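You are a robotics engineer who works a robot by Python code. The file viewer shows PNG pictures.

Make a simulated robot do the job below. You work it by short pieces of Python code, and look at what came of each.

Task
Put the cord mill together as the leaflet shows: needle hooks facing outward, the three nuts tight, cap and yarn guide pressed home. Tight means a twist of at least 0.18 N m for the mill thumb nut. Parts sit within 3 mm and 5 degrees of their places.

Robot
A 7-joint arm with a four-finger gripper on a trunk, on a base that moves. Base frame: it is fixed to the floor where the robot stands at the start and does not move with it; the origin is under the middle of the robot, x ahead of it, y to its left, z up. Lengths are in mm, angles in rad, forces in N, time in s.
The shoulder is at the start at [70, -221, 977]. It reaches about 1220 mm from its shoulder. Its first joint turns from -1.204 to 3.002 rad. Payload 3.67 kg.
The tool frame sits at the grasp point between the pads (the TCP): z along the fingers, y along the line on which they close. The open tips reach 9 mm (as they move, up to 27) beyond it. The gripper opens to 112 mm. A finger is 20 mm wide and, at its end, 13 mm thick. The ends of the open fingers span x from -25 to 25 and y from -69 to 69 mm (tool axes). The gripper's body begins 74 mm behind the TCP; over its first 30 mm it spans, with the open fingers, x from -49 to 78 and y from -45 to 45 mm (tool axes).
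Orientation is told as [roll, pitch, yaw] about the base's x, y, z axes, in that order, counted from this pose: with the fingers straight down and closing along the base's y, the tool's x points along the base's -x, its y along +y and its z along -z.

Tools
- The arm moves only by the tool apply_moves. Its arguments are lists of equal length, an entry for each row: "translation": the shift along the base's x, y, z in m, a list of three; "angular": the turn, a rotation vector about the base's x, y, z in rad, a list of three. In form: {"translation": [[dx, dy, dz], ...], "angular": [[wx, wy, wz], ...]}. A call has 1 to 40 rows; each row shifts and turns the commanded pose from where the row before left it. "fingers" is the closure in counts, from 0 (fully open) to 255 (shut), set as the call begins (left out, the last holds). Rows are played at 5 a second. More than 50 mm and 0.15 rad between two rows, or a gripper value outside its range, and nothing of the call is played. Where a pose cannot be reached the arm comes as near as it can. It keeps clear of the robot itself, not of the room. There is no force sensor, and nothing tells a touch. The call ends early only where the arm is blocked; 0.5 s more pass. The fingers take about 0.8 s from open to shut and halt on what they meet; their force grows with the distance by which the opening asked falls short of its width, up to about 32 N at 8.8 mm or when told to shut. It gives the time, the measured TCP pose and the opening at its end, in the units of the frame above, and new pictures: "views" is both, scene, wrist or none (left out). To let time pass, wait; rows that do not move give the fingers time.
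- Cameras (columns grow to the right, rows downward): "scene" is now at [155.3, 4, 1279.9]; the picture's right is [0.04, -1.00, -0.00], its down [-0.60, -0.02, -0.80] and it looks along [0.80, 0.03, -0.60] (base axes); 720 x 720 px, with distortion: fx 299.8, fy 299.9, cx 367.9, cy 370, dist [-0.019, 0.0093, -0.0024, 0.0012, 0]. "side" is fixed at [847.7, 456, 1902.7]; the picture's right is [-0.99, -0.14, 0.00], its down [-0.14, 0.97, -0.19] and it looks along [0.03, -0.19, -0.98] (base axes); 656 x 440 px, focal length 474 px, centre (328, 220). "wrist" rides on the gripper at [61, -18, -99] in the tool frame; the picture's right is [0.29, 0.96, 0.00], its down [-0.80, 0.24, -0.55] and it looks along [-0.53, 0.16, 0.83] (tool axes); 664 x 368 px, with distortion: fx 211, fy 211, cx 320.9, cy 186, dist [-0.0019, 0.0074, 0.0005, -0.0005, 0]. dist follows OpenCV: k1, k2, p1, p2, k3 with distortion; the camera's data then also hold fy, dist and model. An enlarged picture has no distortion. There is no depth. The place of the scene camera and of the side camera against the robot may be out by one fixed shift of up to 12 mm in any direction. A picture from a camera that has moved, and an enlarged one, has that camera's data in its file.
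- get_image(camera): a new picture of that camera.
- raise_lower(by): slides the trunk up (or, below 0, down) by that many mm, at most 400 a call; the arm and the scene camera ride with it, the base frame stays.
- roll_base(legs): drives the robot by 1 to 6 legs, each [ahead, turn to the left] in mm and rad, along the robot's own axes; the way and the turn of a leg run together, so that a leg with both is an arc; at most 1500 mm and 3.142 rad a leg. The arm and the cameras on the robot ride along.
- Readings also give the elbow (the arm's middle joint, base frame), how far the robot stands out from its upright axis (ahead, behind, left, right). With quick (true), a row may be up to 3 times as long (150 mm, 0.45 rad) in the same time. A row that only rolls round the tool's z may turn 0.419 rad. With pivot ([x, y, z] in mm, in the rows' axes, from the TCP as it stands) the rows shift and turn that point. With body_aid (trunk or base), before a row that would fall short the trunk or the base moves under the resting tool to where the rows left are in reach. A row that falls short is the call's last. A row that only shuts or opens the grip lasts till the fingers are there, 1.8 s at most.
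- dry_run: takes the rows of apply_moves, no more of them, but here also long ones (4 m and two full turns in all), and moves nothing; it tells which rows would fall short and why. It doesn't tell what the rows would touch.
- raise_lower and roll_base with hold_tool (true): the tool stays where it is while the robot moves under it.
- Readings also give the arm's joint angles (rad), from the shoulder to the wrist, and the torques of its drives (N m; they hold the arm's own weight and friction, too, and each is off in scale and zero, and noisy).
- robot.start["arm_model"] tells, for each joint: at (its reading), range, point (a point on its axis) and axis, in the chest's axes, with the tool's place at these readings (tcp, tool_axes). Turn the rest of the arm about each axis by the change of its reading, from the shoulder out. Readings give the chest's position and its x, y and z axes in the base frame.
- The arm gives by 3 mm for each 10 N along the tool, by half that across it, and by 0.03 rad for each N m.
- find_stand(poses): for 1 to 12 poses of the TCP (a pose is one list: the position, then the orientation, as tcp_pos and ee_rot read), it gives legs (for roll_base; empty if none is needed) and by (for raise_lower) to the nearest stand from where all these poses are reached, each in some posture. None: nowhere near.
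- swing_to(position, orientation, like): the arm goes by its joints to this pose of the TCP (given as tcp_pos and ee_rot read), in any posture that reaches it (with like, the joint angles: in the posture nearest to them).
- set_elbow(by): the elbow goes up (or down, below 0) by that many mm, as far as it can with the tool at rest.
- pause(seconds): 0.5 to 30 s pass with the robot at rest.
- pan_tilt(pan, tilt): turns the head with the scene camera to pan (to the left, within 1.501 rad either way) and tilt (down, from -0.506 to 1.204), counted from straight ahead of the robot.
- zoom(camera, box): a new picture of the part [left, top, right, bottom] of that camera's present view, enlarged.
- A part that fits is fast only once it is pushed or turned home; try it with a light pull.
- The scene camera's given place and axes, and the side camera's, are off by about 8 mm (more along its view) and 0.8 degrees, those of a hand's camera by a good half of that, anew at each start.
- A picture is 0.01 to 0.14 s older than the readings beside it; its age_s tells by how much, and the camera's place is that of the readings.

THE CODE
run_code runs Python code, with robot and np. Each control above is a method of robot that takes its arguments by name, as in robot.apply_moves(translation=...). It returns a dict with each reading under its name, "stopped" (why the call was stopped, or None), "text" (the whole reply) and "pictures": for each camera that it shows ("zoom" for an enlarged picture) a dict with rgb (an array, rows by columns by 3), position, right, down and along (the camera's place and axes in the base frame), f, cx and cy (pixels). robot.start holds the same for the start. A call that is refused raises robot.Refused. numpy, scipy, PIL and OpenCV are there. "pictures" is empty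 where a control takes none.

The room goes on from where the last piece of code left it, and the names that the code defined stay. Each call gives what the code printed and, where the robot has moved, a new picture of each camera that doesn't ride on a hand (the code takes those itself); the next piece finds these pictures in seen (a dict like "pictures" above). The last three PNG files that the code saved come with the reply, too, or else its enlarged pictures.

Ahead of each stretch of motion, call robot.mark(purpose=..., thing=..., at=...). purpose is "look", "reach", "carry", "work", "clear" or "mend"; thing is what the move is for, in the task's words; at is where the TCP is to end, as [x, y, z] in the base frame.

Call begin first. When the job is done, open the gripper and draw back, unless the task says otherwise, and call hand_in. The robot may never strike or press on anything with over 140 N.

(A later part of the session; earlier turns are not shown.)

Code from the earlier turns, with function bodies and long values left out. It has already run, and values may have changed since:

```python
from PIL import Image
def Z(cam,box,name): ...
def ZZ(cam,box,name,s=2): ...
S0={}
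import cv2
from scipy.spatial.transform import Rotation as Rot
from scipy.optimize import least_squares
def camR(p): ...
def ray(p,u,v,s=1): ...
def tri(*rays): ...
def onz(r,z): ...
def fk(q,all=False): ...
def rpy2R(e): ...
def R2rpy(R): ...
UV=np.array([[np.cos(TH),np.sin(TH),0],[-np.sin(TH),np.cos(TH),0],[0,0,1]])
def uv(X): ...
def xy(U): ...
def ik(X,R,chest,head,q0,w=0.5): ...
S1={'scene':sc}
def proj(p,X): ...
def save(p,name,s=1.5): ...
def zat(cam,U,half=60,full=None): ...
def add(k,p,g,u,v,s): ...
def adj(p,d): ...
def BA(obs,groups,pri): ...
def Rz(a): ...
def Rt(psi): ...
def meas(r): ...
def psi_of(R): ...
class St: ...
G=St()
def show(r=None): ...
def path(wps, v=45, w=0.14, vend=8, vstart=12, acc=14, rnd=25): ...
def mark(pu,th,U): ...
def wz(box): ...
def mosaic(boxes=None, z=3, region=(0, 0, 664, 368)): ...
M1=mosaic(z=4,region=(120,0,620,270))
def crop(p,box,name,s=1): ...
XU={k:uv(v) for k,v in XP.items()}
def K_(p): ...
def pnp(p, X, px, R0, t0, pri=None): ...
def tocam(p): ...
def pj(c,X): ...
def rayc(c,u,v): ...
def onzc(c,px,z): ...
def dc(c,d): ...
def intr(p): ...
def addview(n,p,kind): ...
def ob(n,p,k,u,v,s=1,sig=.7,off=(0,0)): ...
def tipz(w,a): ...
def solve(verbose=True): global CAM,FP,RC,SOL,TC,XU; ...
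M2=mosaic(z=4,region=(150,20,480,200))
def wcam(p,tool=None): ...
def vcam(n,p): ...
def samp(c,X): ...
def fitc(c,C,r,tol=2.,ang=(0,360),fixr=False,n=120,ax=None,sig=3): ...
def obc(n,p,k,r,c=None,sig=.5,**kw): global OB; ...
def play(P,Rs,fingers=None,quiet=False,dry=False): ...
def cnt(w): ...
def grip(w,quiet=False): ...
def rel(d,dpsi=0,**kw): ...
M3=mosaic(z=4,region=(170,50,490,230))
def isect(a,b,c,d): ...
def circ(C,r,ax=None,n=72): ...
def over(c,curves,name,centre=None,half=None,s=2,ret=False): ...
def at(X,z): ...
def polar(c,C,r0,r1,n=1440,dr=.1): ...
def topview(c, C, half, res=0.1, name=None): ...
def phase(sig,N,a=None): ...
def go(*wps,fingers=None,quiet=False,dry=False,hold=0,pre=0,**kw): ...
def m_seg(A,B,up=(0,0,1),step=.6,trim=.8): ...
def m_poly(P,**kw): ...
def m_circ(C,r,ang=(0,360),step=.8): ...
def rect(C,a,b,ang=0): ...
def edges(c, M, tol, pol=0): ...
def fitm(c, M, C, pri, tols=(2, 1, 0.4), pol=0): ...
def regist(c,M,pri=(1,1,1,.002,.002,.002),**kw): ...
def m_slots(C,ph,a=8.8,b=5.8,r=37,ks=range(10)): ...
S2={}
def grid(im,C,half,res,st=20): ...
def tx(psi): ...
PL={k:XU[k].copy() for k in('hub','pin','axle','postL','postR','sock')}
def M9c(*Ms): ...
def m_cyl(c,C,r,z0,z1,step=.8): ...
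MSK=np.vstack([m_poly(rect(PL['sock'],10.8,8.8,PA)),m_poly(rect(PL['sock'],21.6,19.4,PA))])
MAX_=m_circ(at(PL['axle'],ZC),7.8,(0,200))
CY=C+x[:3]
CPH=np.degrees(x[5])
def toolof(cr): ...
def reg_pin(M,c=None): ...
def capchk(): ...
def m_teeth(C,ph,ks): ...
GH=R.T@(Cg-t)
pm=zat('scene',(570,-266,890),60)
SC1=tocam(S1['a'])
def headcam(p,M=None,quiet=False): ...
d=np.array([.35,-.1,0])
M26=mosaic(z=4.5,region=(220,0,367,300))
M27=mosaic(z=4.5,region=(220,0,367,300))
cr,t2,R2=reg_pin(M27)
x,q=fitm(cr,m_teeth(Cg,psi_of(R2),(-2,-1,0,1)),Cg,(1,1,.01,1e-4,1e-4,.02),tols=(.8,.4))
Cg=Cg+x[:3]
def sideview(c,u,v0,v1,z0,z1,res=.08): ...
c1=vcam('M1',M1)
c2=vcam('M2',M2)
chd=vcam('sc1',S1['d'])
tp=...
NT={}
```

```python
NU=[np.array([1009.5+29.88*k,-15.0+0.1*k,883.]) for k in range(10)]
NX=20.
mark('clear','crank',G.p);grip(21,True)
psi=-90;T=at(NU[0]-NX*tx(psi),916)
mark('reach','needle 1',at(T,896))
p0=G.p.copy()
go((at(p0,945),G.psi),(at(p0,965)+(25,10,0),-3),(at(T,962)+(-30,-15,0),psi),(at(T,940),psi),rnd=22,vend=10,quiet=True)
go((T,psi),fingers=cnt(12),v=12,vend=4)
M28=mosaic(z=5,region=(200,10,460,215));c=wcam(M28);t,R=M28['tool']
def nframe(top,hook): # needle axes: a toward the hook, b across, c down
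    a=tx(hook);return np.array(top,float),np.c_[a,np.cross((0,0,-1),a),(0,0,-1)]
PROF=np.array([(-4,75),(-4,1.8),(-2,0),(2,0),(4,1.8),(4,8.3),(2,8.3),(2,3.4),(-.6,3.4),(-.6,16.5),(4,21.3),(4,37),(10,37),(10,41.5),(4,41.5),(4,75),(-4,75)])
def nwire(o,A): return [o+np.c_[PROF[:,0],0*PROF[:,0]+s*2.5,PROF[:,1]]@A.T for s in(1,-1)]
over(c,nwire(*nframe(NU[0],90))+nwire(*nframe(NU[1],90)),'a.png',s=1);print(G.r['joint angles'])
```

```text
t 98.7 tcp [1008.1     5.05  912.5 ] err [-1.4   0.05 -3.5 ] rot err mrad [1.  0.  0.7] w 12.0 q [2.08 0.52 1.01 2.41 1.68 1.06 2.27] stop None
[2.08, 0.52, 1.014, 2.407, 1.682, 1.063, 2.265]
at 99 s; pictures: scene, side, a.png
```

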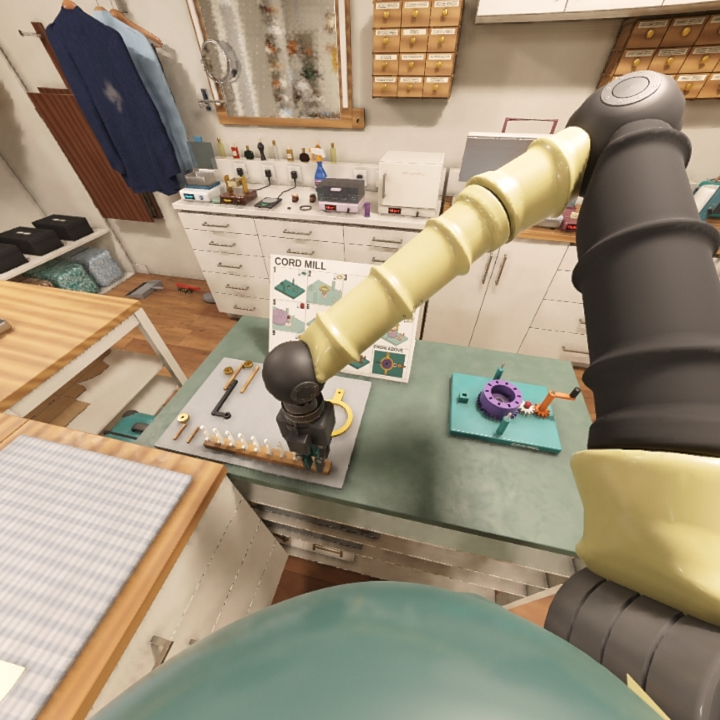

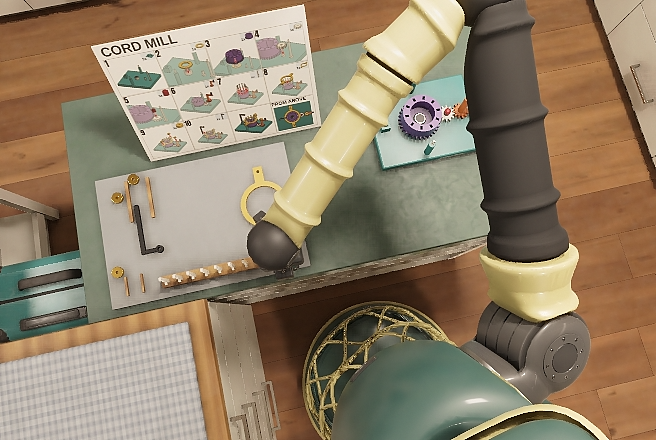

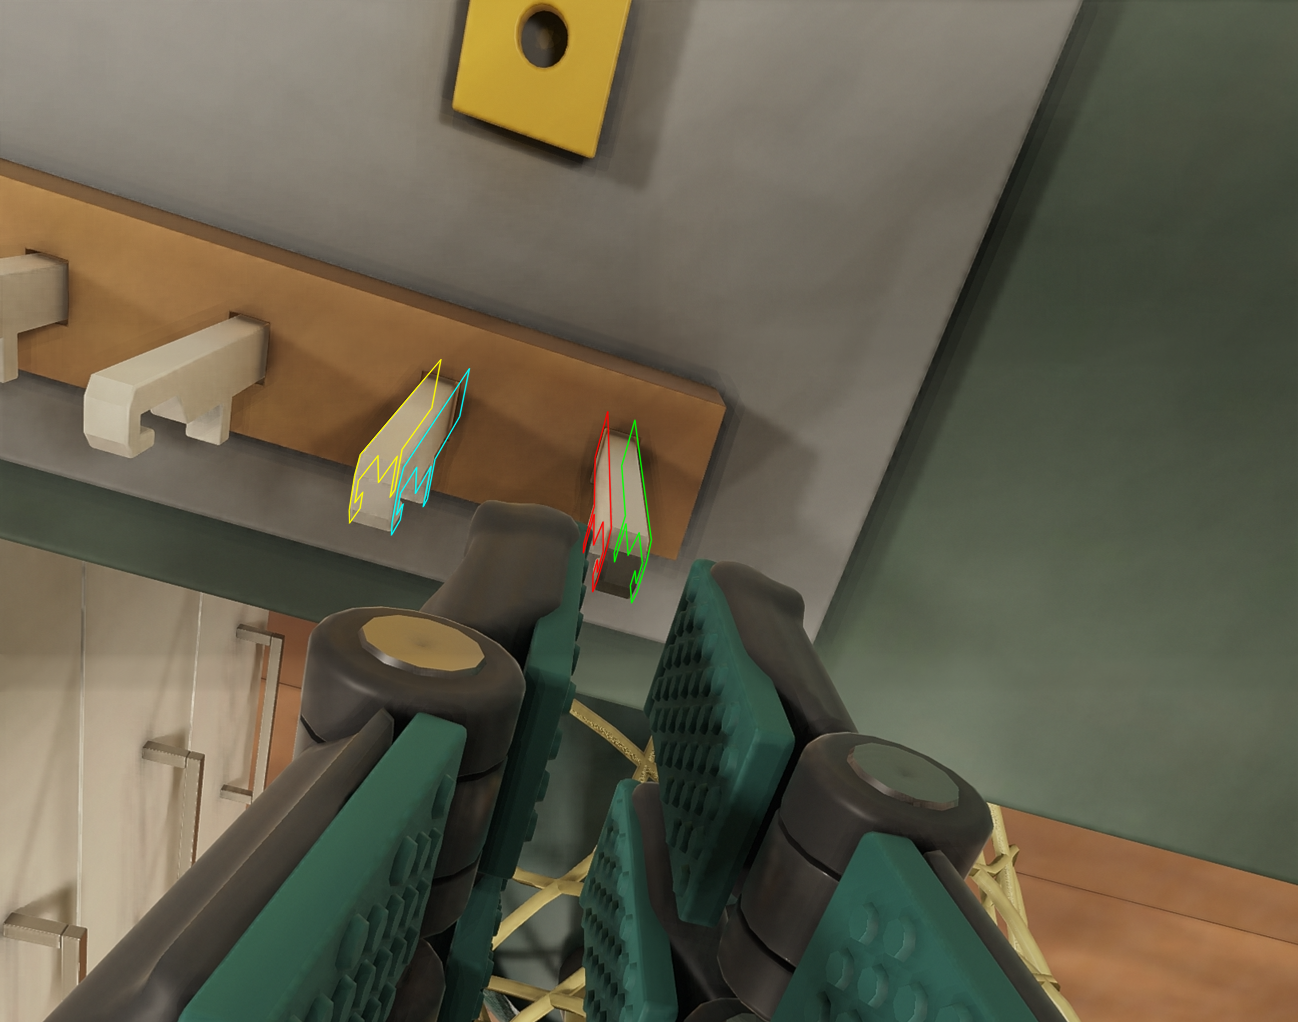

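```python
def m_line(A,B,step=.5,trim=.3):
    A,B=np.array(A,float),np.array(B,float);L=np.linalg.norm(B-A);d=(B-A)/L;n=np.cross(d,(.3,.5,.8));n/=np.linalg.norm(n)
    s=np.linspace(trim,L-trim,max(2,int((L-2*trim)/step)));return np.c_[A+np.outer(s,d),np.tile(n,(len(s),1)),np.tile(d,(len(s),1))]
def m_needle(c,o,A,c0=2,c1=55,top=True,tip=None):
    s=np.sign((A.T@(c['t']-o))[1]);L=lambda p,q,**k:m_line(o+A@np.array(p,float),o+A@np.array(q,float),**k)
    M=[L((-4,-s*2.5,c0),(-4,-s*2.5,c1),step=1.2),L((4,s*2.5,max(44,c0)),(4,s*2.5,c1),step=1.)]
    if top: M+=[L((-2,-s*2.5,0),(2,-s*2.5,0),step=.25),L((4,-2.5,1.8),(4,2.5,1.8),step=.2),L((-2,-2.5,0),(-2,2.5,0),step=.25),L((-4,-2.5,1.8),(-4,2.5,1.8),step=.25)]
    if tip: M+=[L((-4,-2.5,tip),(-4,2.5,tip),step=.15),L((-4,s*2.5,tip),(4,s*2.5,tip),step=.3)]
    return np.vstack(M)
def rackline(u,side,W): return np.array([u,-15.05+(u-1009.5)*.002+side*W/2,825.08])
def m_rack(u0,u1,W): return np.vstack([m_line(rackline(u0,s,W),rackline(u1,s,W),step=1) for s in(1,-1)])
c=wcam(M28)
MN=np.vstack([m_needle(c,*nframe(NU[k],90)) for k in range(3)])
cr,x,q=regist(c,MN,pri=(1.5,1.5,2,.002,.002,.002),tols=(1.5,.7,.4));print(x,q,toolof(cr)[0])
for W in(26,26.3,26.6,27):
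    x,q=fitm(cr,m_rack(997,1095,W),(1030,-15,825),(.01,1,1e-3,1e-5,1e-5,.01),tols=(1,.5,.3));print(W,x[1].round(2),(x[5]*1e3).round(2),q)
for k in range(3):
    o,A=nframe(NU[k],90);x,q=fitm(cr,m_needle(cr,o,A),o,(1,1,1e-3,.02,.02,.02),tols=(1,.5,.3));print(k,x[:3],x[3:]*1e3,q)
print(onzc(cr,[(454,108),(596,157)],814.4),XU['tabL0'],XU['tabL1'],onzc(cr,[(726,406),(679,558)],825.08))
```

```text
[ 0.14  0.14 -1.29  0.06 -0.31 -0.43] 0.9 [1007.91    4.89  913.79]
26 0.28 0.47 0.78
26.3 0.44 0.13 0.6
26.6 0.59 0.31 0.58
27 0.79 0.16 0.8
0 [ 0.   -0.01 -0.  ] [-0.01  0.86 17.22] 0.97
1 [-0.03 -0.02 -0.  ] [  9.76  -5.41 -16.79] 0.94
2 [ 0.06 -0.01 -0.  ] [ 13.23 -18.17  -2.74] 0.98
[[1045.99  -53.9   814.4 ]
 [1023.94  -54.07  814.4 ]] [1046.25  -54.42  814.79] [1024.24  -54.22  814.86] [[994.41 -27.94 825.08]
 [993.84  -2.44 825.08]]
at 99 s; pictures: none, as the robot has not moved
```

```python
def rackline(u,side,W): return np.array([u,-15.07+(u-1009.5)*.002+side*W/2,825.08])
def rack_look(k,held=False,z=5,name='a.png',draw=True):
    M=mosaic(z=z,region=(205,50,400,190));c=wcam(M);t,R=M['tool']
    ks=[j for j in(k+1,k+2) if j<10];u=NU[k][0]
    parts=[m_needle(c,*nframe(NU[j],90),c0=25,top=False) for j in ks]+[m_needle(c,*nframe(NU[k],90),c0=25,top=False),m_rack(max(997,u-30),min(1291,u+60),25.4)]
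    cr,x,q=regist(c,np.vstack(parts),pri=(1.5,1.5,1.5,.0015,.0015,.002),tols=(2.5,1.2,.6,.3));t2,R2=toolof(cr)
    o,A=nframe(NU[k],90);y,q2=fitm(cr,m_needle(cr,o,A,c0=20 if held else 2,top=not held),o,(.7,.7,1e-3,.015,.015,.01),tols=(1.2,.6,.3))
    o=o+y[:3];A=Rot.from_rotvec(y[3:]).as_matrix()@A;e=R2.T@(o-t2)
    print('rack reg',x,q,'tool-cmd',t2-G.p,'| needle',y[:3],y[3:]*1e3,q2,'in tool',e)
    im=over(cr,nwire(o,A)+[np.array([rackline(u-30,s,25.4),rackline(u+60,s,25.4)]) for s in(1,-1)],None,s=.7,ret=True) if draw else None
    return dict(M=M,cr=cr,t=t2,R=R2,e=e,A=R2.T@A,im=im,q=min(q,q2))
t2,R2=toolof(cr);e=R2.T@(NU[0]-t2);d=R2@np.array([e[0]-NX,e[1],0]);d[2]=0
go((G.p+d+(0,0,-3),psi),(G.p+d+(0,0,-(e[2]-12.5)),psi),v=9,vstart=3,vend=3,rnd=1.5)
L1=rack_look(0,True)
Image.fromarray(L1['im']).save('a.png')
```

```text
t 99.6 tcp [1008.87    4.23  893.8 ] err [-2.21 -0.85 -3.93] rot err mrad [1.  0.  0.7] w 12.0 q [2.05 0.5  0.99 2.4  1.64 1.04 2.29] stop None
rack reg [-1.09 -0.98 -0.1  -0.82 -0.02  0.52] 0.69 tool-cmd [-1.09  0.22 -3.78] | needle [-0.07  0.39  0.  ] [8.09 4.01 2.2 ] 1.0 in tool [19.93  0.56 10.92]
at 100 s; pictures: scene, side, a.png
```

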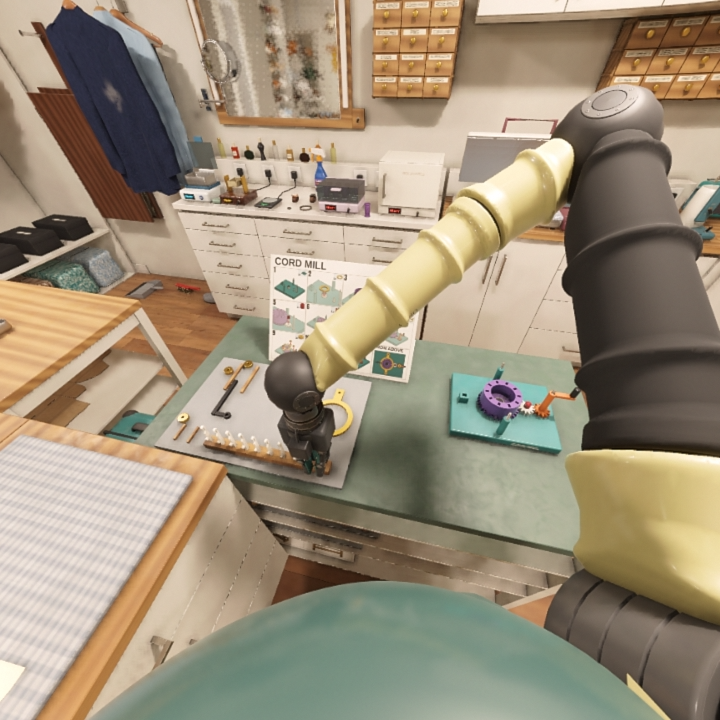

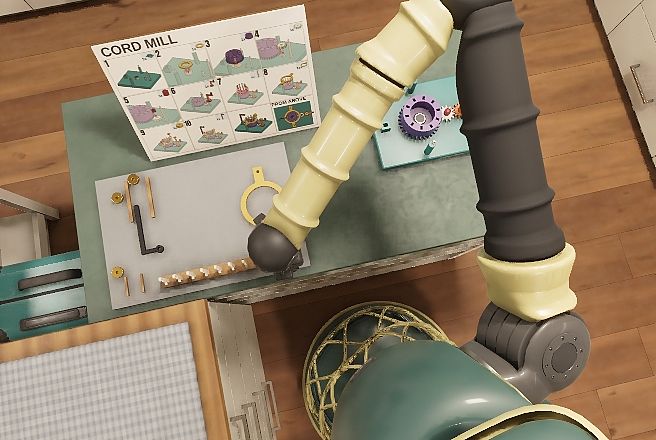

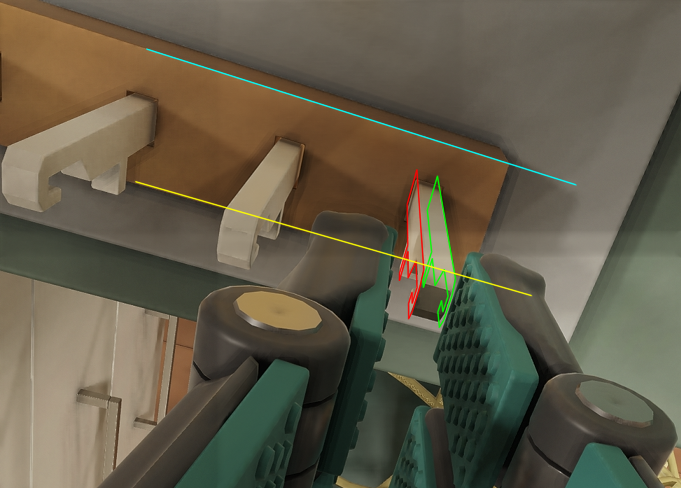

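```python
grip(0)
L1=rack_look(0,True)
pm=zat('side',(610,-266,850),55);cs=vcam('side',pm);cs,x,q=regist(cs,M9c(MSK,m_circ(PL['hub'],11),m_circ(at(PL['postL'],877.7),8,(200,340))),pri=(.3,.3,.3,.0005,.0005,.0005));print(x,q)
x,q=fitm(cs,np.vstack([m_slots(CY,CPH,r=37.1),m_circ(CY,29)]),CY,(.3,.3,.01,.001,.001,.02));print('cyl',x[:3],np.degrees(x[5]),q)
def slot(phi): return CY+37.1*tx(phi+CPH)
phi=324;psi=phi+CPH-180;T=at(slot(phi)-NX*tx(psi),871.5+87+6+2)
mark('carry','needle 1',at(T,926))
p0=G.p.copy()
W_=[(at(p0,940),-90),(at(p0,1018),-90),(at(T,1018),psi),(T,psi)]
print(len(path(W_,rnd=35,vend=4,acc=10)[0]),go(*W_,rnd=35,vend=4,acc=10,dry=True)['text'])
print(ik(xy(T),UV.T@Rt(psi),np.array(G.r['chest position']),-0.681,np.array([2.19,1.6,.9,2.23,1.5,1.55,-2.8]))[0])
Image.fromarray(L1['im']).save('a.png')
```

```text
t 100.2 tcp [1009.17    3.9   894.3 ] err [-1.9  -1.17 -3.43] rot err mrad [1.  0.  0.7] w 5.2 q [2.06 0.5  0.99 2.4  1.64 1.04 2.29] stop None
rack reg [-0.85 -0.97 -1.73 -0.22 -0.36  0.07] 0.6 tool-cmd [-1.09 -0.19 -1.68] | needle [ 0.5   0.53 -0.  ] [ 0.61 12.29  2.07] 0.92 in tool [19.37 -0.   13.03]
[ 0.    0.03 -0.03  0.1   0.03  0.16] 0.85
cyl [-0.08 -0.07 -0.  ] 0.016890424971339642 0.99
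36 every row is in reach
[ 2.23  1.47  0.95  2.16  1.64  1.57 -2.88]
at 100 s; pictures: scene, side, a.png
```

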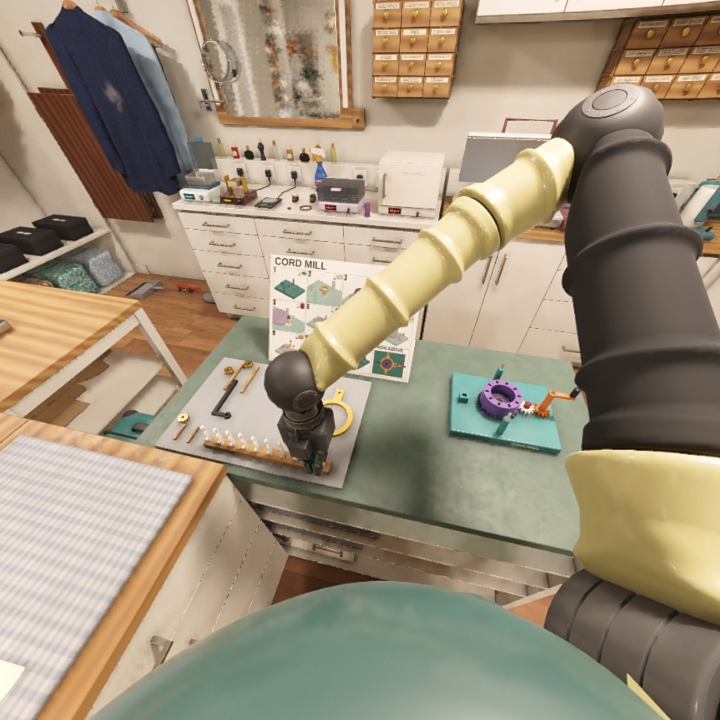

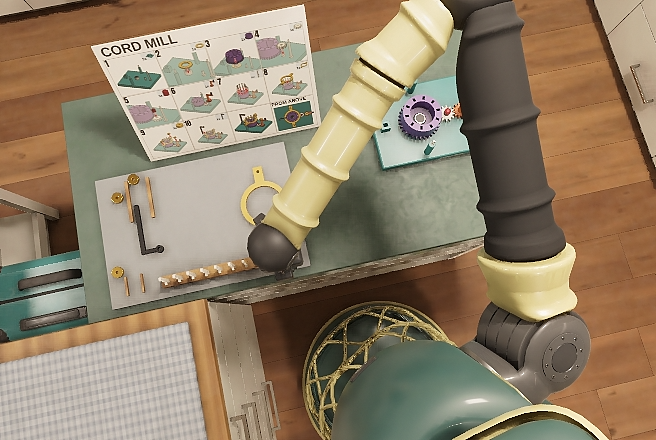

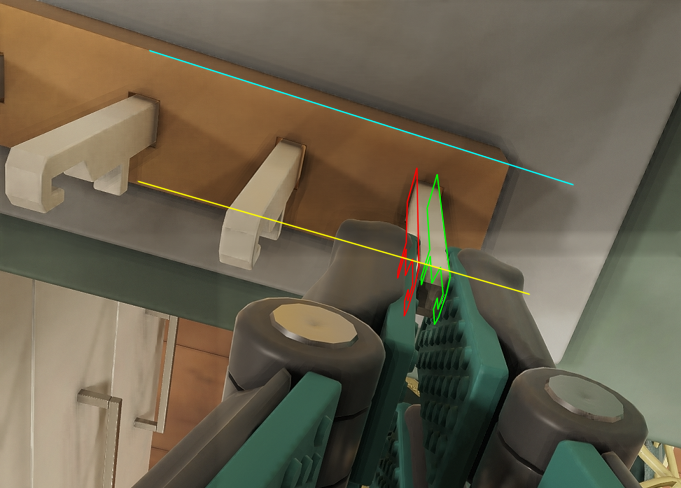

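```python
go(*W_,rnd=35,vend=4,vstart=5,acc=10)
M29=mosaic(z=6,region=(215,0,430,175));c=wcam(M29)
def m_cylall(): return M9c(m_slots(CY,CPH,r=37.1),m_circ(CY,29),m_circ(CY,45))
cr,x,q=regist(c,M9c(m_cylall(),m_circ(PL['hub'],11)),pri=(1.5,1.5,1.5,.002,.002,.002),tols=(3,1.5,.7,.3));t2,R2=toolof(cr);print(x,q,t2-G.p,psi_of(R2)-psi)
o=t2+R2@L1['e'];A=R2@L1['A']
over(cr,[circ(CY,45)],'a.png',s=1)
pm=zat('scene',(640,-280,890),60);ch=headcam(pm,M9c(m_slots(CY,CPH,r=37.1),MSK))
i1=over(ch,[],None,slot(phi)+(0,0,25),(70,100),5,True);i2=over(ch,nwire(o,A),None,slot(phi)+(0,0,25),(70,100),5,True);Image.fromarray(np.hstack([i1,i2])).save('b.png')
```

```text
t 108.2 tcp [ 676.09 -298.78  964.6 ] err [-1.91  1.08 -1.9 ] rot err mrad [3.76 3.44 1.14] w 5.2 q [ 2.09  1.48  1.1   2.15  1.64  1.59 -2.88] stop None
[-0.5   2.35  1.74 -1.68 -2.59 -0.35] 0.8 [-1.65 -1.08 -3.82] 0.08548734695332882
headreg [ 0.02 -0.49 -0.23  0.28  0.88  0.75] 0.95 moved [-0.99 -0.38  0.5 ]
at 108 s; pictures: scene, side, a.png, b.png
```

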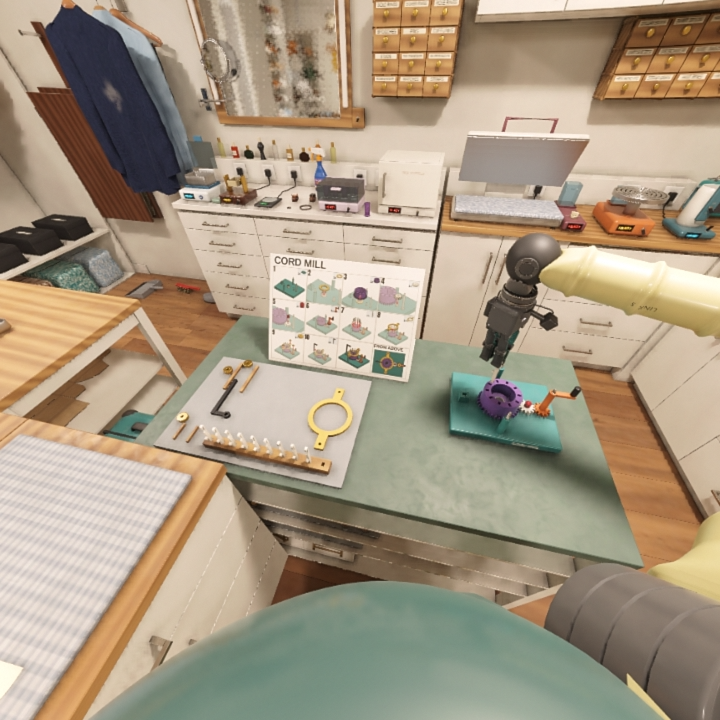

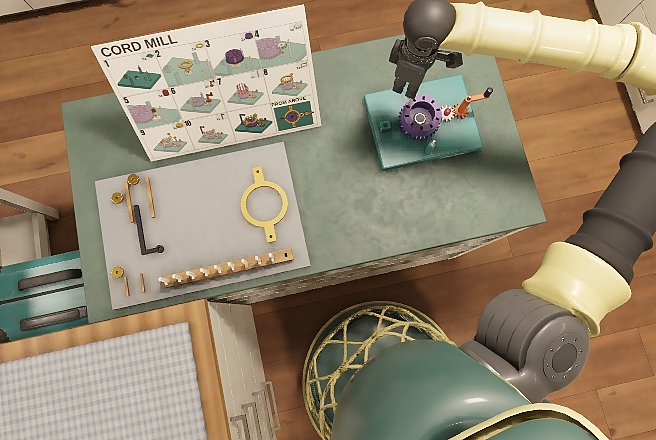

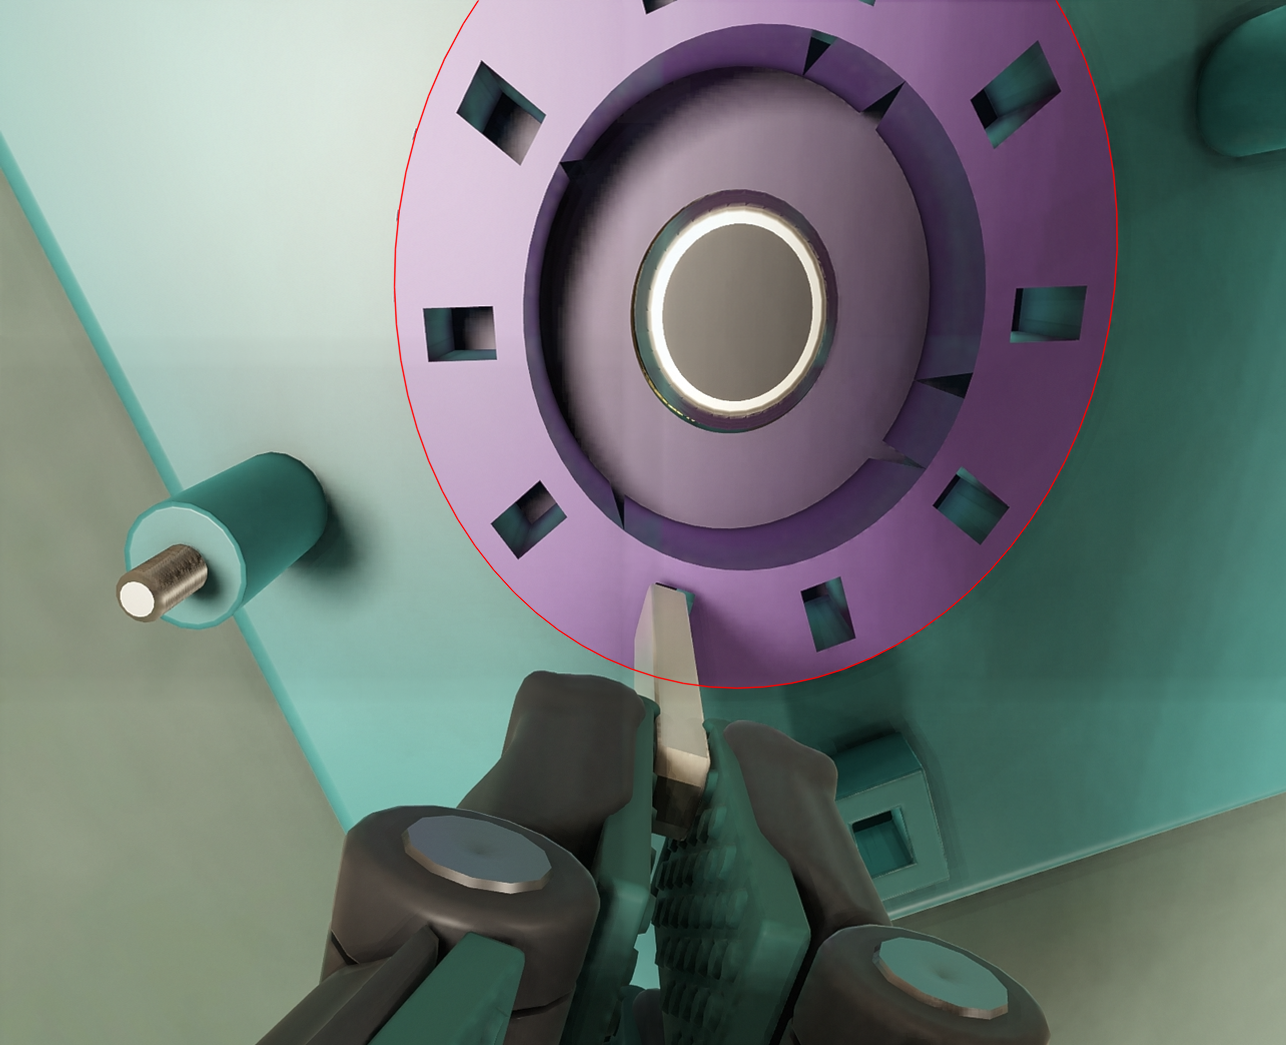

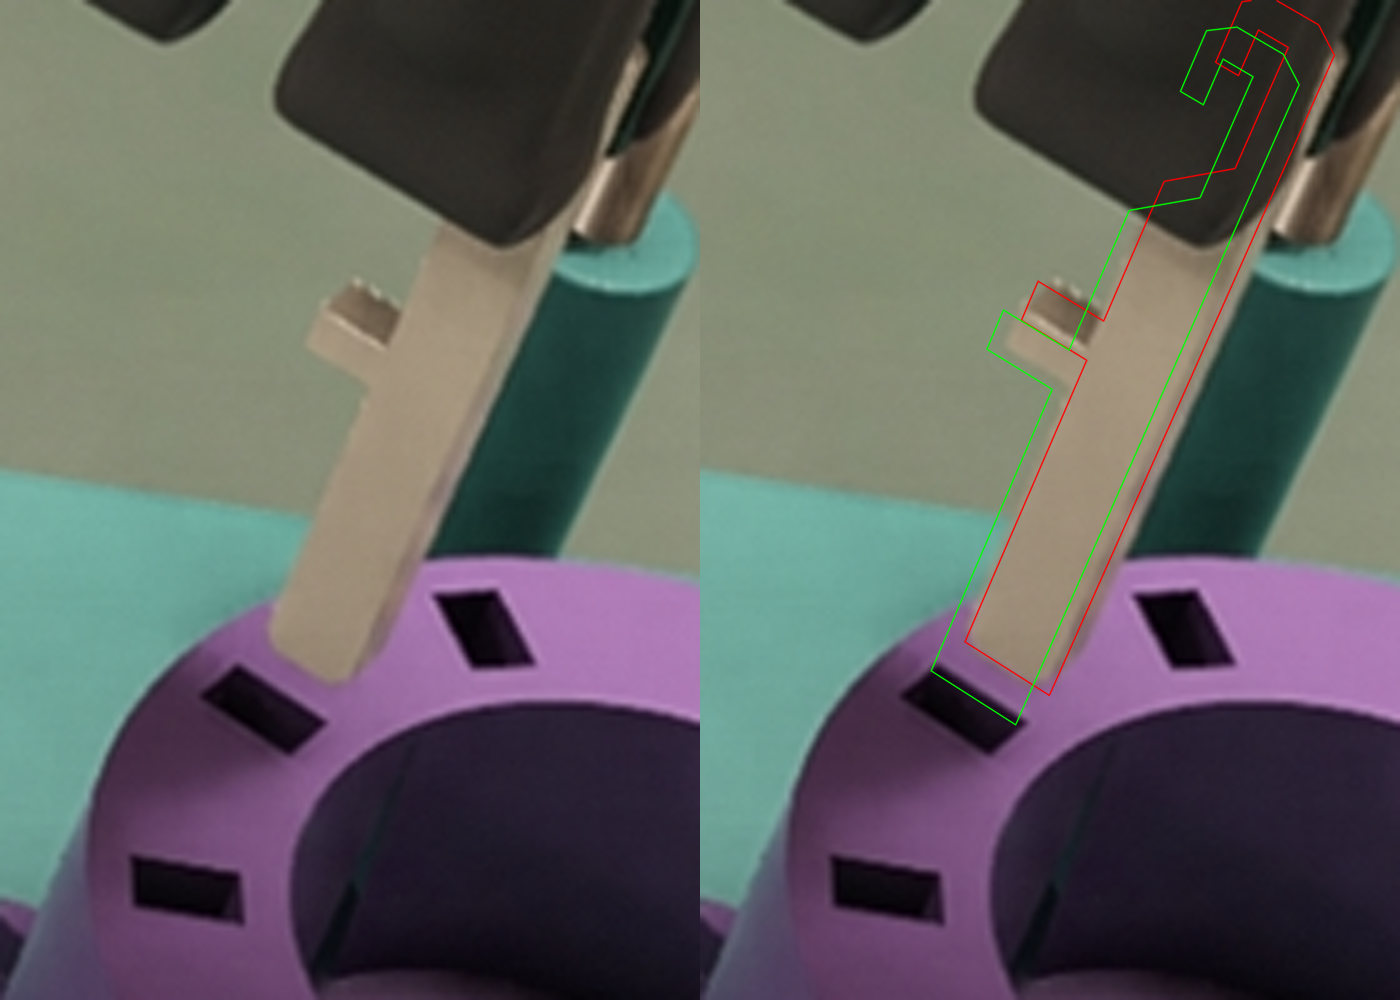

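```python
from scipy.spatial import ConvexHull
def sil(c,V,crease=False):
    # outline edges of a convex body with corners V
    H=ConvexHull(V);vis=H.equations[:,:3]@c['t']+H.equations[:,3]>0;E=[]
    for i,(s_,nb) in enumerate(zip(H.simplices,H.neighbors)):
        for j in range(3):
            n=nb[j]
            if vis[i] and (not vis[n] or (crease and i<n and H.equations[i,:3]@H.equations[n,:3]<.9)): E.append((V[s_[(j+1)%3]],V[s_[(j+2)%3]]))
    return E
NL,NCH,NCB,NCZ=72.,1.0,1.0,2.0
def nverts(L=None):
    L=L or NL
    sh=[(a,b,1.8) for a in(-4,4) for b in(-2.5,2.5)]+[(a,b,0) for a in(-2,2) for b in(-2.5,2.5)]+[(a,b,L-NCZ) for a in(-4,4) for b in(-2.5,2.5)]+[(a,b,L) for a in(-4+NCH,4-NCH) for b in(-2.5+NCB,2.5-NCB)]
    return np.array(sh,float),np.array([(a,b,z) for a in(4,10) for b in(-2,2) for z in(37,41.5)],float)
def inside(c,V,P,m=1.5):
    h=cv2.convexHull(pj(c,V).astype(np.float32));return np.array([cv2.pointPolygonTest(h,(float(u),float(v)),True)>-m for u,v in pj(c,P)])
def m_held(c,o,A,cmin=24,L=None,top=False,butt=True):
    sh,bt=[o+V@A.T for V in nverts(L)];parts=[]
    for a,b in sil(c,sh):
        l=np.linalg.norm(a-b);parts.append(m_line(a,b,step=1. if l>20 else .2,trim=.25))
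    M=np.vstack(parts);M=M[((M[:,:3]-o)@A)[:,2]>cmin];M=M[~inside(c,bt,M[:,:3])]
    if butt:
        B=np.vstack([m_line(a,b,step=.35) for a,b in sil(c,bt)]);B=B[~inside(c,sh,B[:,:3])];M=np.vstack([M,B])
    if top: M=np.vstack([M]+[m_line(o+A@np.array([a,-2,z]),o+A@np.array([a,2.3,z]),step=.25) for a,z in((-4,1.8),(-2,0))])
    return M
def fitmulti(CM,C,pri,tols=(2,1,.4),extra=None):
    C=np.array(C,float);x=np.zeros(6);pri=np.array(pri,float);CM=[(dict(c,f32=c['rgb'].astype(np.float32)),M) for c,M in CM]
    def mv(M,x):
        R=Rot.from_rotvec(x[3:]).as_matrix();O=M.copy();O[:,:3]=(M[:,:3]-C)@R.T+C+x[:3];O[:,3:6]=M[:,3:6]@R.T;O[:,6:9]=M[:,6:9]@R.T;return O
    for tl in tols:
        Es=[edges(c,mv(M,x),tl) for c,M in CM]
        def f(y):
            o=[y]
            for (c,M),(E,nq,ok,sc) in zip(CM,Es):
                e=np.sum((pj(c,mv(M,y*pri)[ok,:3])-E[ok])*nq[ok],1)/max(.6,tl*sc/5);o.append(np.sign(e)*np.sqrt(np.log1p(e*e))*.5)
            return np.concatenate(o)
        s=least_squares(f,x/pri);x=s.x*pri
    return x,[round(float(np.mean(ok&(np.abs(np.sum((pj(c,mv(M,x)[:,:3])-E)*nq,1))<max(.8,.12*sc)))),2) for (c,M),(E,nq,ok,sc) in zip(CM,Es)]
def dots(c,M,centre,half,s):
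    im=over(c,[],None,centre,half,s,True);q=pj(c,centre)[0];x0,y0=int(q[0]-half[0]),int(q[1]-half[1])
    for u,v in (pj(c,M[:,:3])-(x0,y0)+.5)*s-.5: cv2.circle(im,(int(round(u)),int(round(v))),1,(255,0,0),-1)
    return im
for L in(71,72,73,74):
    o=t2+R2@np.array([19.9,0,12.]);A=R2@L1['A']
    for it in range(2):
        tip=o+A[:,2]*L;x,q=fitmulti([(cr,m_held(cr,o,A,L=L,top=True)),(ch,m_held(ch,o,A,L=L))],tip,(1.5,1.5,2,.015,.015,.01),tols=(2,1,.5) if it==0 else (.6,.3))
        Rx=Rot.from_rotvec(x[3:]).as_matrix();o=Rx@(o-tip)+tip+x[:3];A=Rx@A
    print(L,q,'top in tool',R2.T@(o-t2),'tip-slot',o+A[:,2]*L-slot(phi),'lean',A[:2,2]*1e3,'hook',np.degrees(np.arctan2(A[1,0],A[0,0])))
    if L==72: Image.fromarray(np.hstack([dots(cr,m_held(cr,o,A,L=L,top=True),o+A[:,2]*25,(70,160),3),dots(ch,m_held(ch,o,A,L=L),o+A[:,2]*50,(45,60),8)])).save('a.png')
```

```text
71 [0.73, 0.73] top in tool [20.18 -0.36 12.94] tip-slot [-2.59 -0.42  7.46] lean [-6.79 11.21] hook -35.769561890101706
72 [0.73, 0.91] top in tool [20.24 -0.37 12.8 ] tip-slot [-2.44 -0.44  6.6 ] lean [-3.98 10.45] hook -35.620914976564826
73 [0.78, 0.79] top in tool [20.42 -0.37 12.22] tip-slot [-2.37 -0.46  6.18] lean [-0.96  8.52] hook -35.220634554695785
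74 [0.73, 0.58] top in tool [20.38 -0.41 12.4 ] tip-slot [-2.18 -0.5   4.99] lean [1.56 8.68] hook -35.633783800832546
at 108 s; pictures: a.png
```

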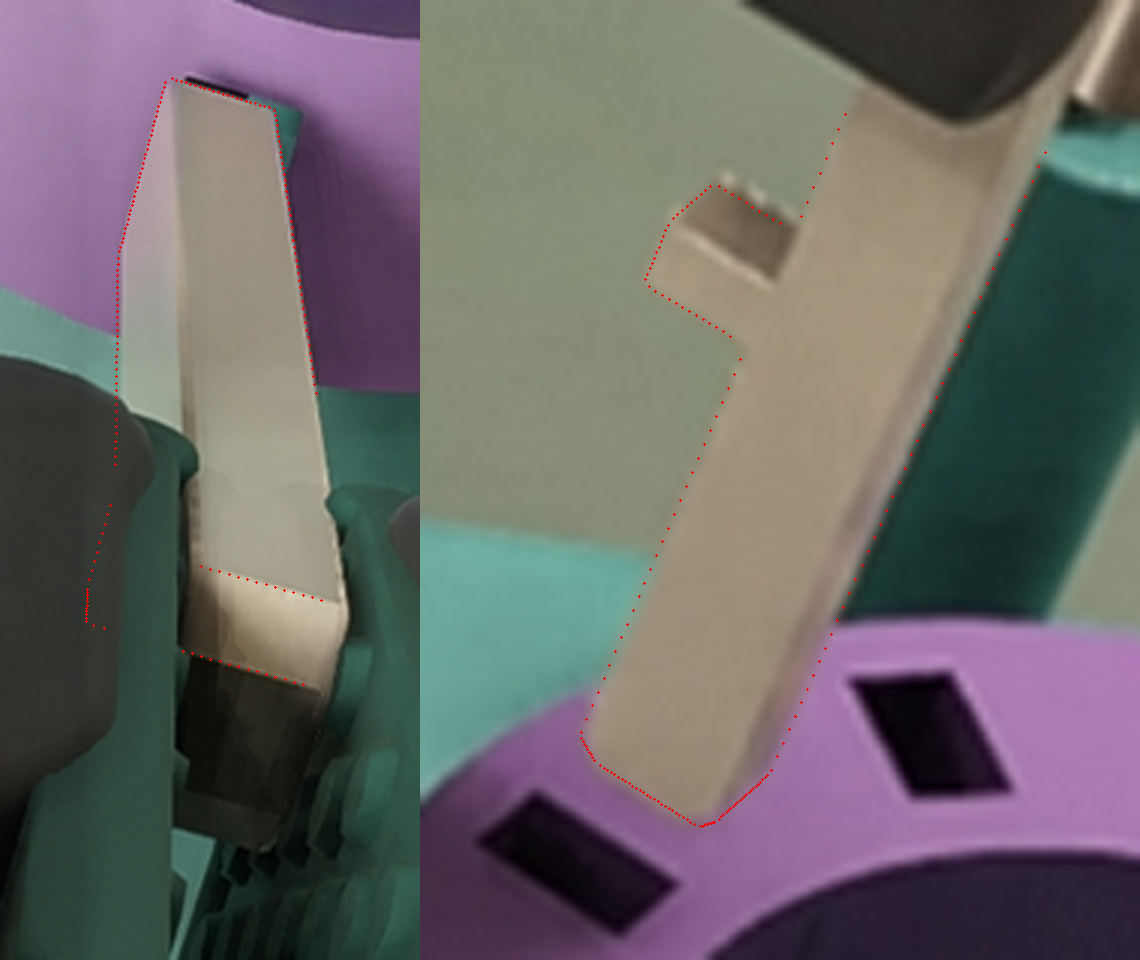

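```python
def vis_filter(c,M,done):
    # drop model points that placed needles hide
    for ph in done:
        o,A=nframe(slot(ph)+(0,0,41.5),ph+CPH)
        for V in nverts(42): M=M[~inside(c,o+V@A.T,M[:,:3],3)]
    return M
DONE=[]
def m_cyl2(done): return M9c(m_slots(CY,CPH,r=37.1,ks=[k for k in range(10) if 36*k not in done]),m_circ(CY,29),m_circ(CY,45),m_circ(PL['hub'],11,step=.5))
def slot_look(phi,head=True,draw=True,deep=False):
    M=mosaic(z=5,region=(255,25,388,175) if deep else (225,20,455,165));c=wcam(M)
    dn=DONE+[phi]
    cr,x,q=regist(c,vis_filter(c,m_cyl2(dn),DONE),pri=(2,2,2,.002,.002,.002),tols=(3.5,1.5,.7,.3));t2,R2=toolof(cr)
    o=t2+R2@G.ne;A=R2@G.nA;cams=[(cr,True)]
    if head:
        pm=zat('scene',(632,-266,890),60);ch=headcam(pm,None,True);ch,xh,qh=regist(ch,vis_filter(ch,M9c(m_slots(CY,CPH,r=37.1,ks=[k for k in range(10) if 36*k not in dn]),MSK),DONE),tols=(1,.4),pri=(.5,.5,.5,.001,.001,.001));cams.append((ch,False))
    def mods(o,A):
        r=[]
        for cc,top in cams:
            m=m_held(cc,o,A,top=top,butt=not top,cmin=(18 if top else 27));m=m[m[:,2]>CY[2]+.3]
            r.append((cc,m if top else vis_filter(cc,m,[p for p in DONE if (slot(p)-slot(phi))[:2]@(cc['t']-slot(phi))[:2]>0])))
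        return r
    for it in range(2):
        tip=o+A[:,2]*NL;y,q2=fitmulti(mods(o,A),tip,(1,1,1.5 if head else .05,.012,.012,.005),tols=(1.8,1,.5) if it==0 else (.5,.3))
        Rx=Rot.from_rotvec(y[3:]).as_matrix();o=Rx@(o-tip)+tip+y[:3];A=Rx@A
    G.ne=R2.T@(o-t2);G.nA=R2.T@A;err=o+A[:,2]*NL-slot(phi);dh=(np.degrees(np.arctan2(A[1,0],A[0,0]))-phi-CPH+180)%360-180
    print('reg',q,'tool-cmd',t2-G.p,'| fit',q2,'in tool',G.ne,'TIP-SLOT',err,'lean',(A[:2,2]*1e3).round(0),'hook',round(dh,2))
    im=None
    if draw:
        ms=mods(o,A);S=m_poly(rect(slot(phi),8.8,5.8,phi+CPH),step=.5,trim=0)
        im=[dots(cr,np.vstack([ms[0][1][:,:3],S[:,:3]]),o+A[:,2]*30,(60,130),2)]
        if head: im.append(dots(ch,np.vstack([ms[1][1][:,:3],S[:,:3]]),o+A[:,2]*50,(45,65),4))
        im=np.hstack(im)
    G.last=dict(cr=cr,o=o,A=A,t=t2,R=R2)
    return err,dh,min(q2),im
G.ne=np.array([20.24,-.37,12.8]);G.nA=R2.T@A
d=np.array([2.44,.44,0]);go((G.p+d+(0,0,-3.5),psi),(G.p+d+(0,0,-5.2),psi),v=4,vstart=3,vend=2,rnd=1)
err,dh,q,im=slot_look(phi);Image.fromarray(im).save('a.png')
```

```text
t 109.8 tcp [ 678.92 -299.51  959.6 ] err [-1.53 -0.09 -1.7 ] rot err mrad [3.77 3.44 0.14] w 5.2 q [ 2.09  1.48  1.09  2.15  1.63  1.58 -2.88] stop None
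reg 0.66 tool-cmd [-0.97 -1.16 -3.12] | fit [0.94, 0.77] in tool [20.23 -0.29 12.93] TIP-SLOT [ 0.61 -0.05  1.98] lean [-6. 10.] hook 0.9
at 110 s; pictures: scene, side, a.png
```

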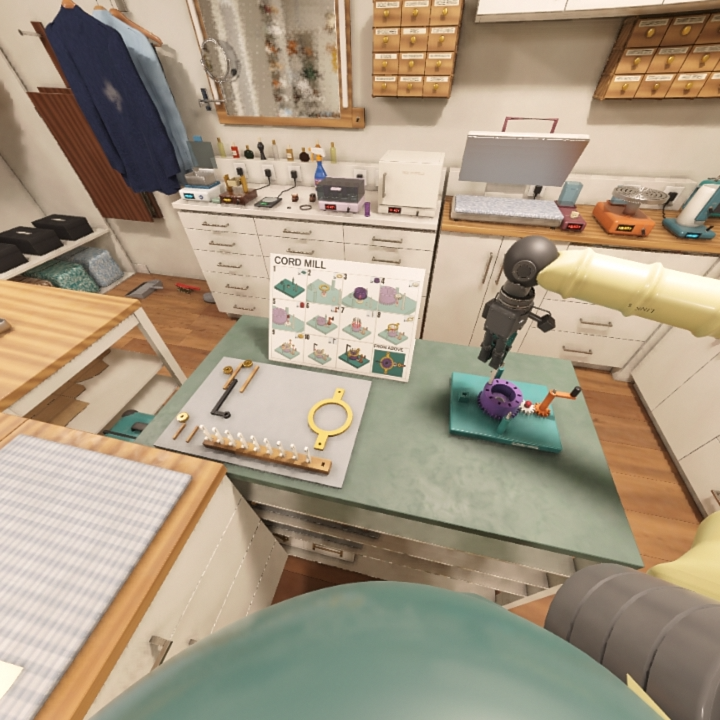

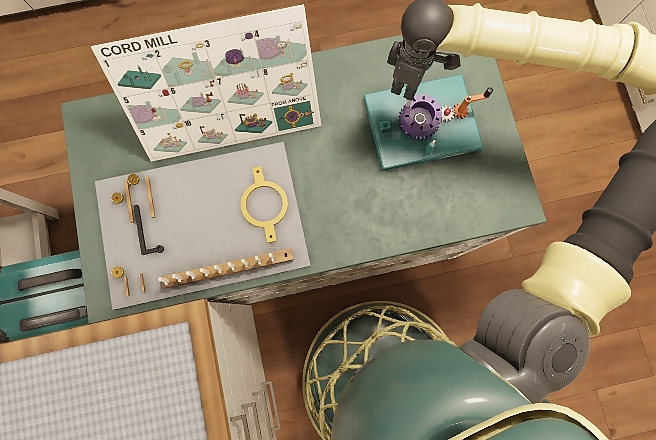

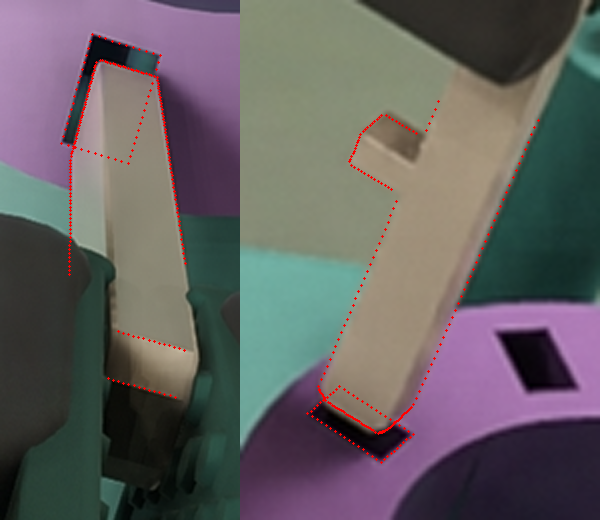

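```python
d=np.array([-.5,.05,0]);go((G.p+d+(0,0,-1.2),psi),(G.p+d+(0,0,-8),psi),v=3,vstart=2,vend=3,rnd=.5)
err,dh,q,im=slot_look(phi);print(G.r['joint torques'])
assert err[2]<-4.5 and np.linalg.norm(err[:2])<1.2
rel((0,0,-(30.5+err[2])),v=9,vstart=4,vend=2.5)
err,dh,q,im2=slot_look(phi);print(G.r['joint torques']);Image.fromarray(np.hstack([im,im2])).save('a.png')
pm=zat('scene',(632,-266,890),60);ch=headcam(pm);over(ch,[],'b.png',slot(phi)+(0,0,15),(70,70),6)
```

```text
t 110.7 tcp [ 679.7  -298.84  950.5 ] err [-0.25  0.53 -2.8 ] rot err mrad [2.96 4.03 1.14] w 5.2 q [ 2.08  1.48  1.08  2.16  1.62  1.57 -2.88] stop None
reg 0.66 tool-cmd [-0.69 -1.09 -3.04] | fit [0.86, 0.97] in tool [20.3  -0.38 12.69] TIP-SLOT [ 0.66  0.05 -5.71] lean [-1. 10.] hook 1.12
[22.36, -10.86, 24.65, 0.03, -0.03, -0.13, 0.31]
t 111.8 tcp [ 678.53 -298.83  926.7 ] err [-1.42  0.54 -1.81] rot err mrad [4.36 4.24 0.14] w 5.2 q [ 2.06  1.48  1.06  2.16  1.59  1.52 -2.88] stop None
reg 0.62 tool-cmd [-1.48 -1.69 -2.52] | fit [0.89, 1.0] in tool [20.24 -0.24 12.84] TIP-SLOT [ -0.01  -0.25 -30.13] lean [-3. 10.] hook 0.66
[22.59, -10.49, 24.64, 0.93, 0.13, -0.15, 0.21]
headreg [-0.06  0.18  0.02 -0.32  0.23  0.21] 0.77 moved [-0.94 -0.5   0.4 ]
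at 112 s; pictures: scene, side, a.png, b.png
```

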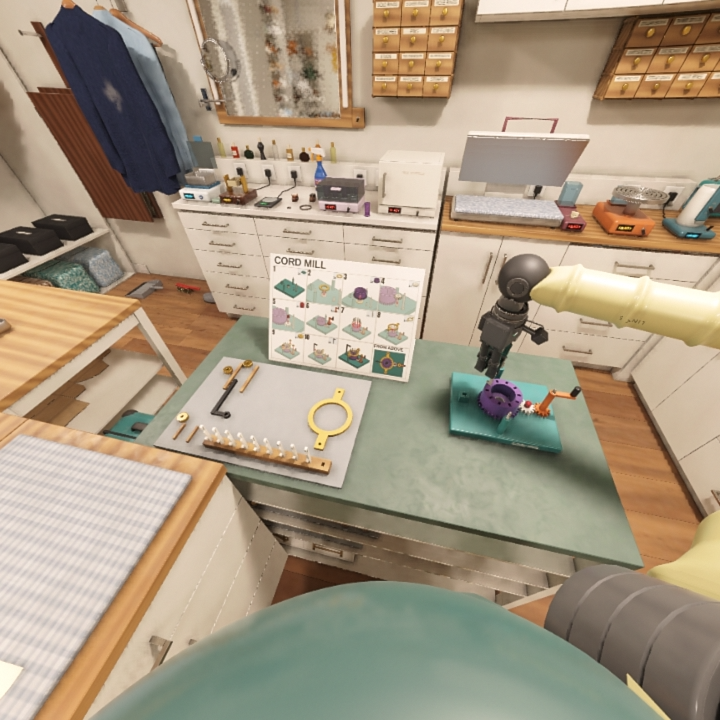

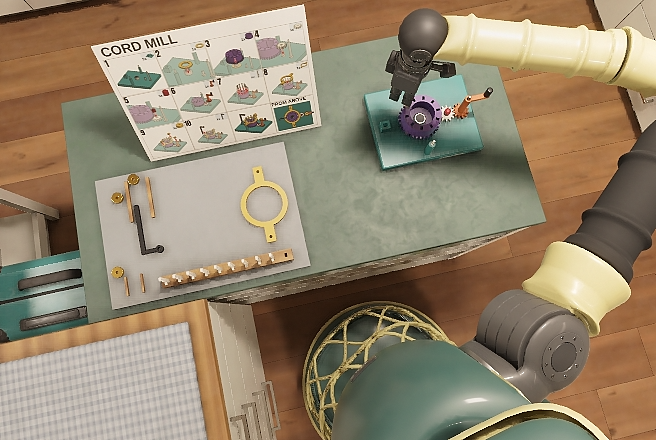

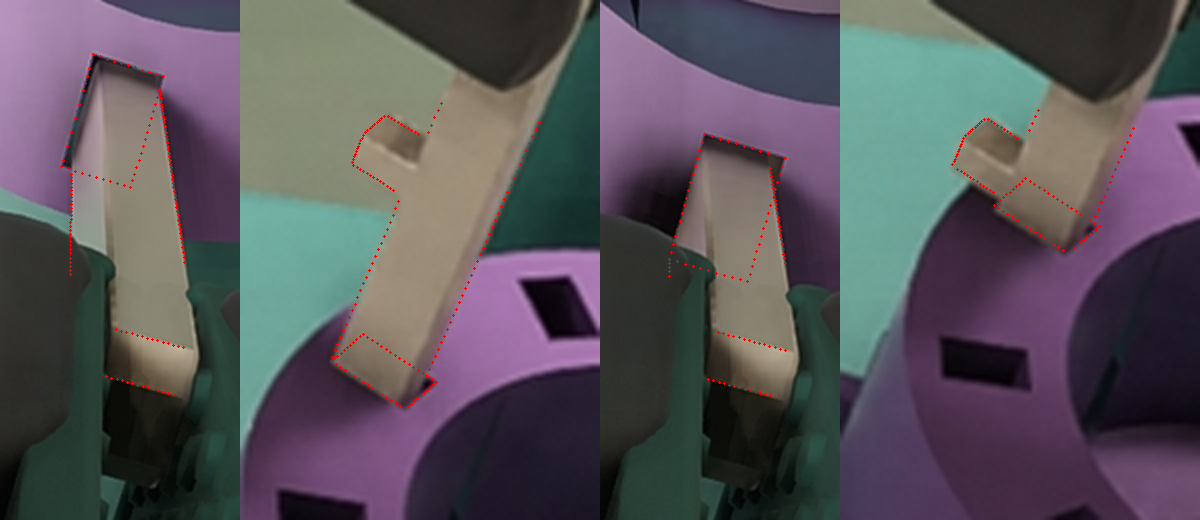

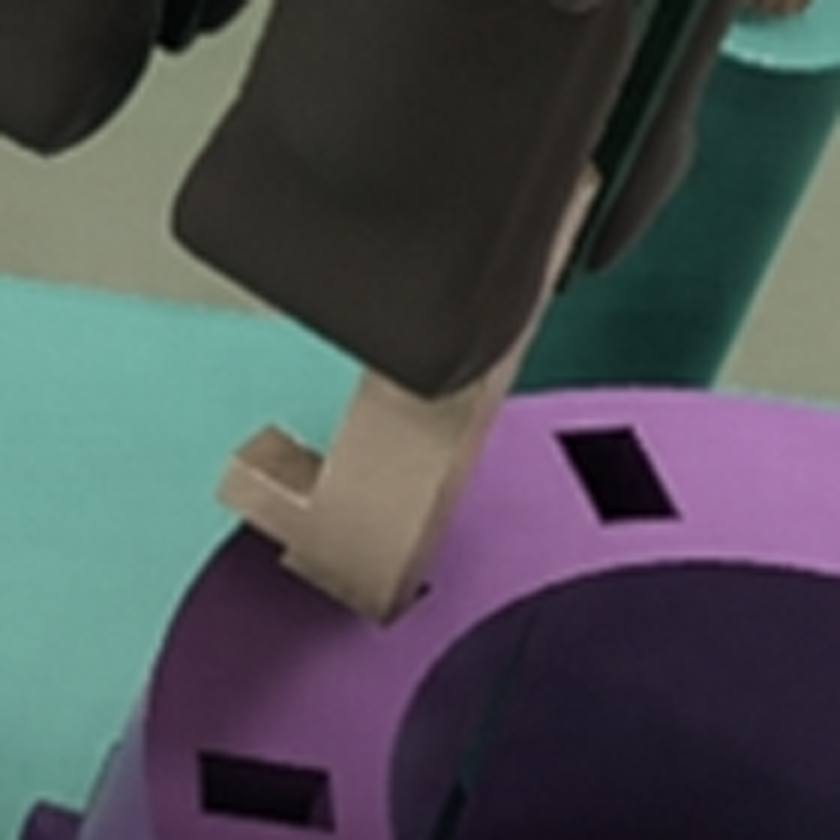

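```python
rel((0,0,-1.8),v=2,vstart=2,vend=2)
err,dh,q,im2=slot_look(phi);print(G.r['joint torques']);Image.fromarray(im2).save('a.png')
```

```text
t 112.4 tcp [ 678.8 -298.4  926.3] err [-1.15  0.97 -0.41] rot err mrad [1.56 3.82 1.15] w 5.2 q [ 2.05  1.48  1.06  2.16  1.59  1.52 -2.88] stop None
reg 0.62 tool-cmd [-1.3  -1.02 -0.97] | fit [0.85, 1.0] in tool [20.16 -0.18 13.07] TIP-SLOT [  0.45  -0.01 -30.67] lean [-0.  5.] hook 0.69
[20.33, -9.25, 21.02, -0.07, -0.41, -0.03, 0.17]
at 112 s; pictures: scene, side, a.png
```

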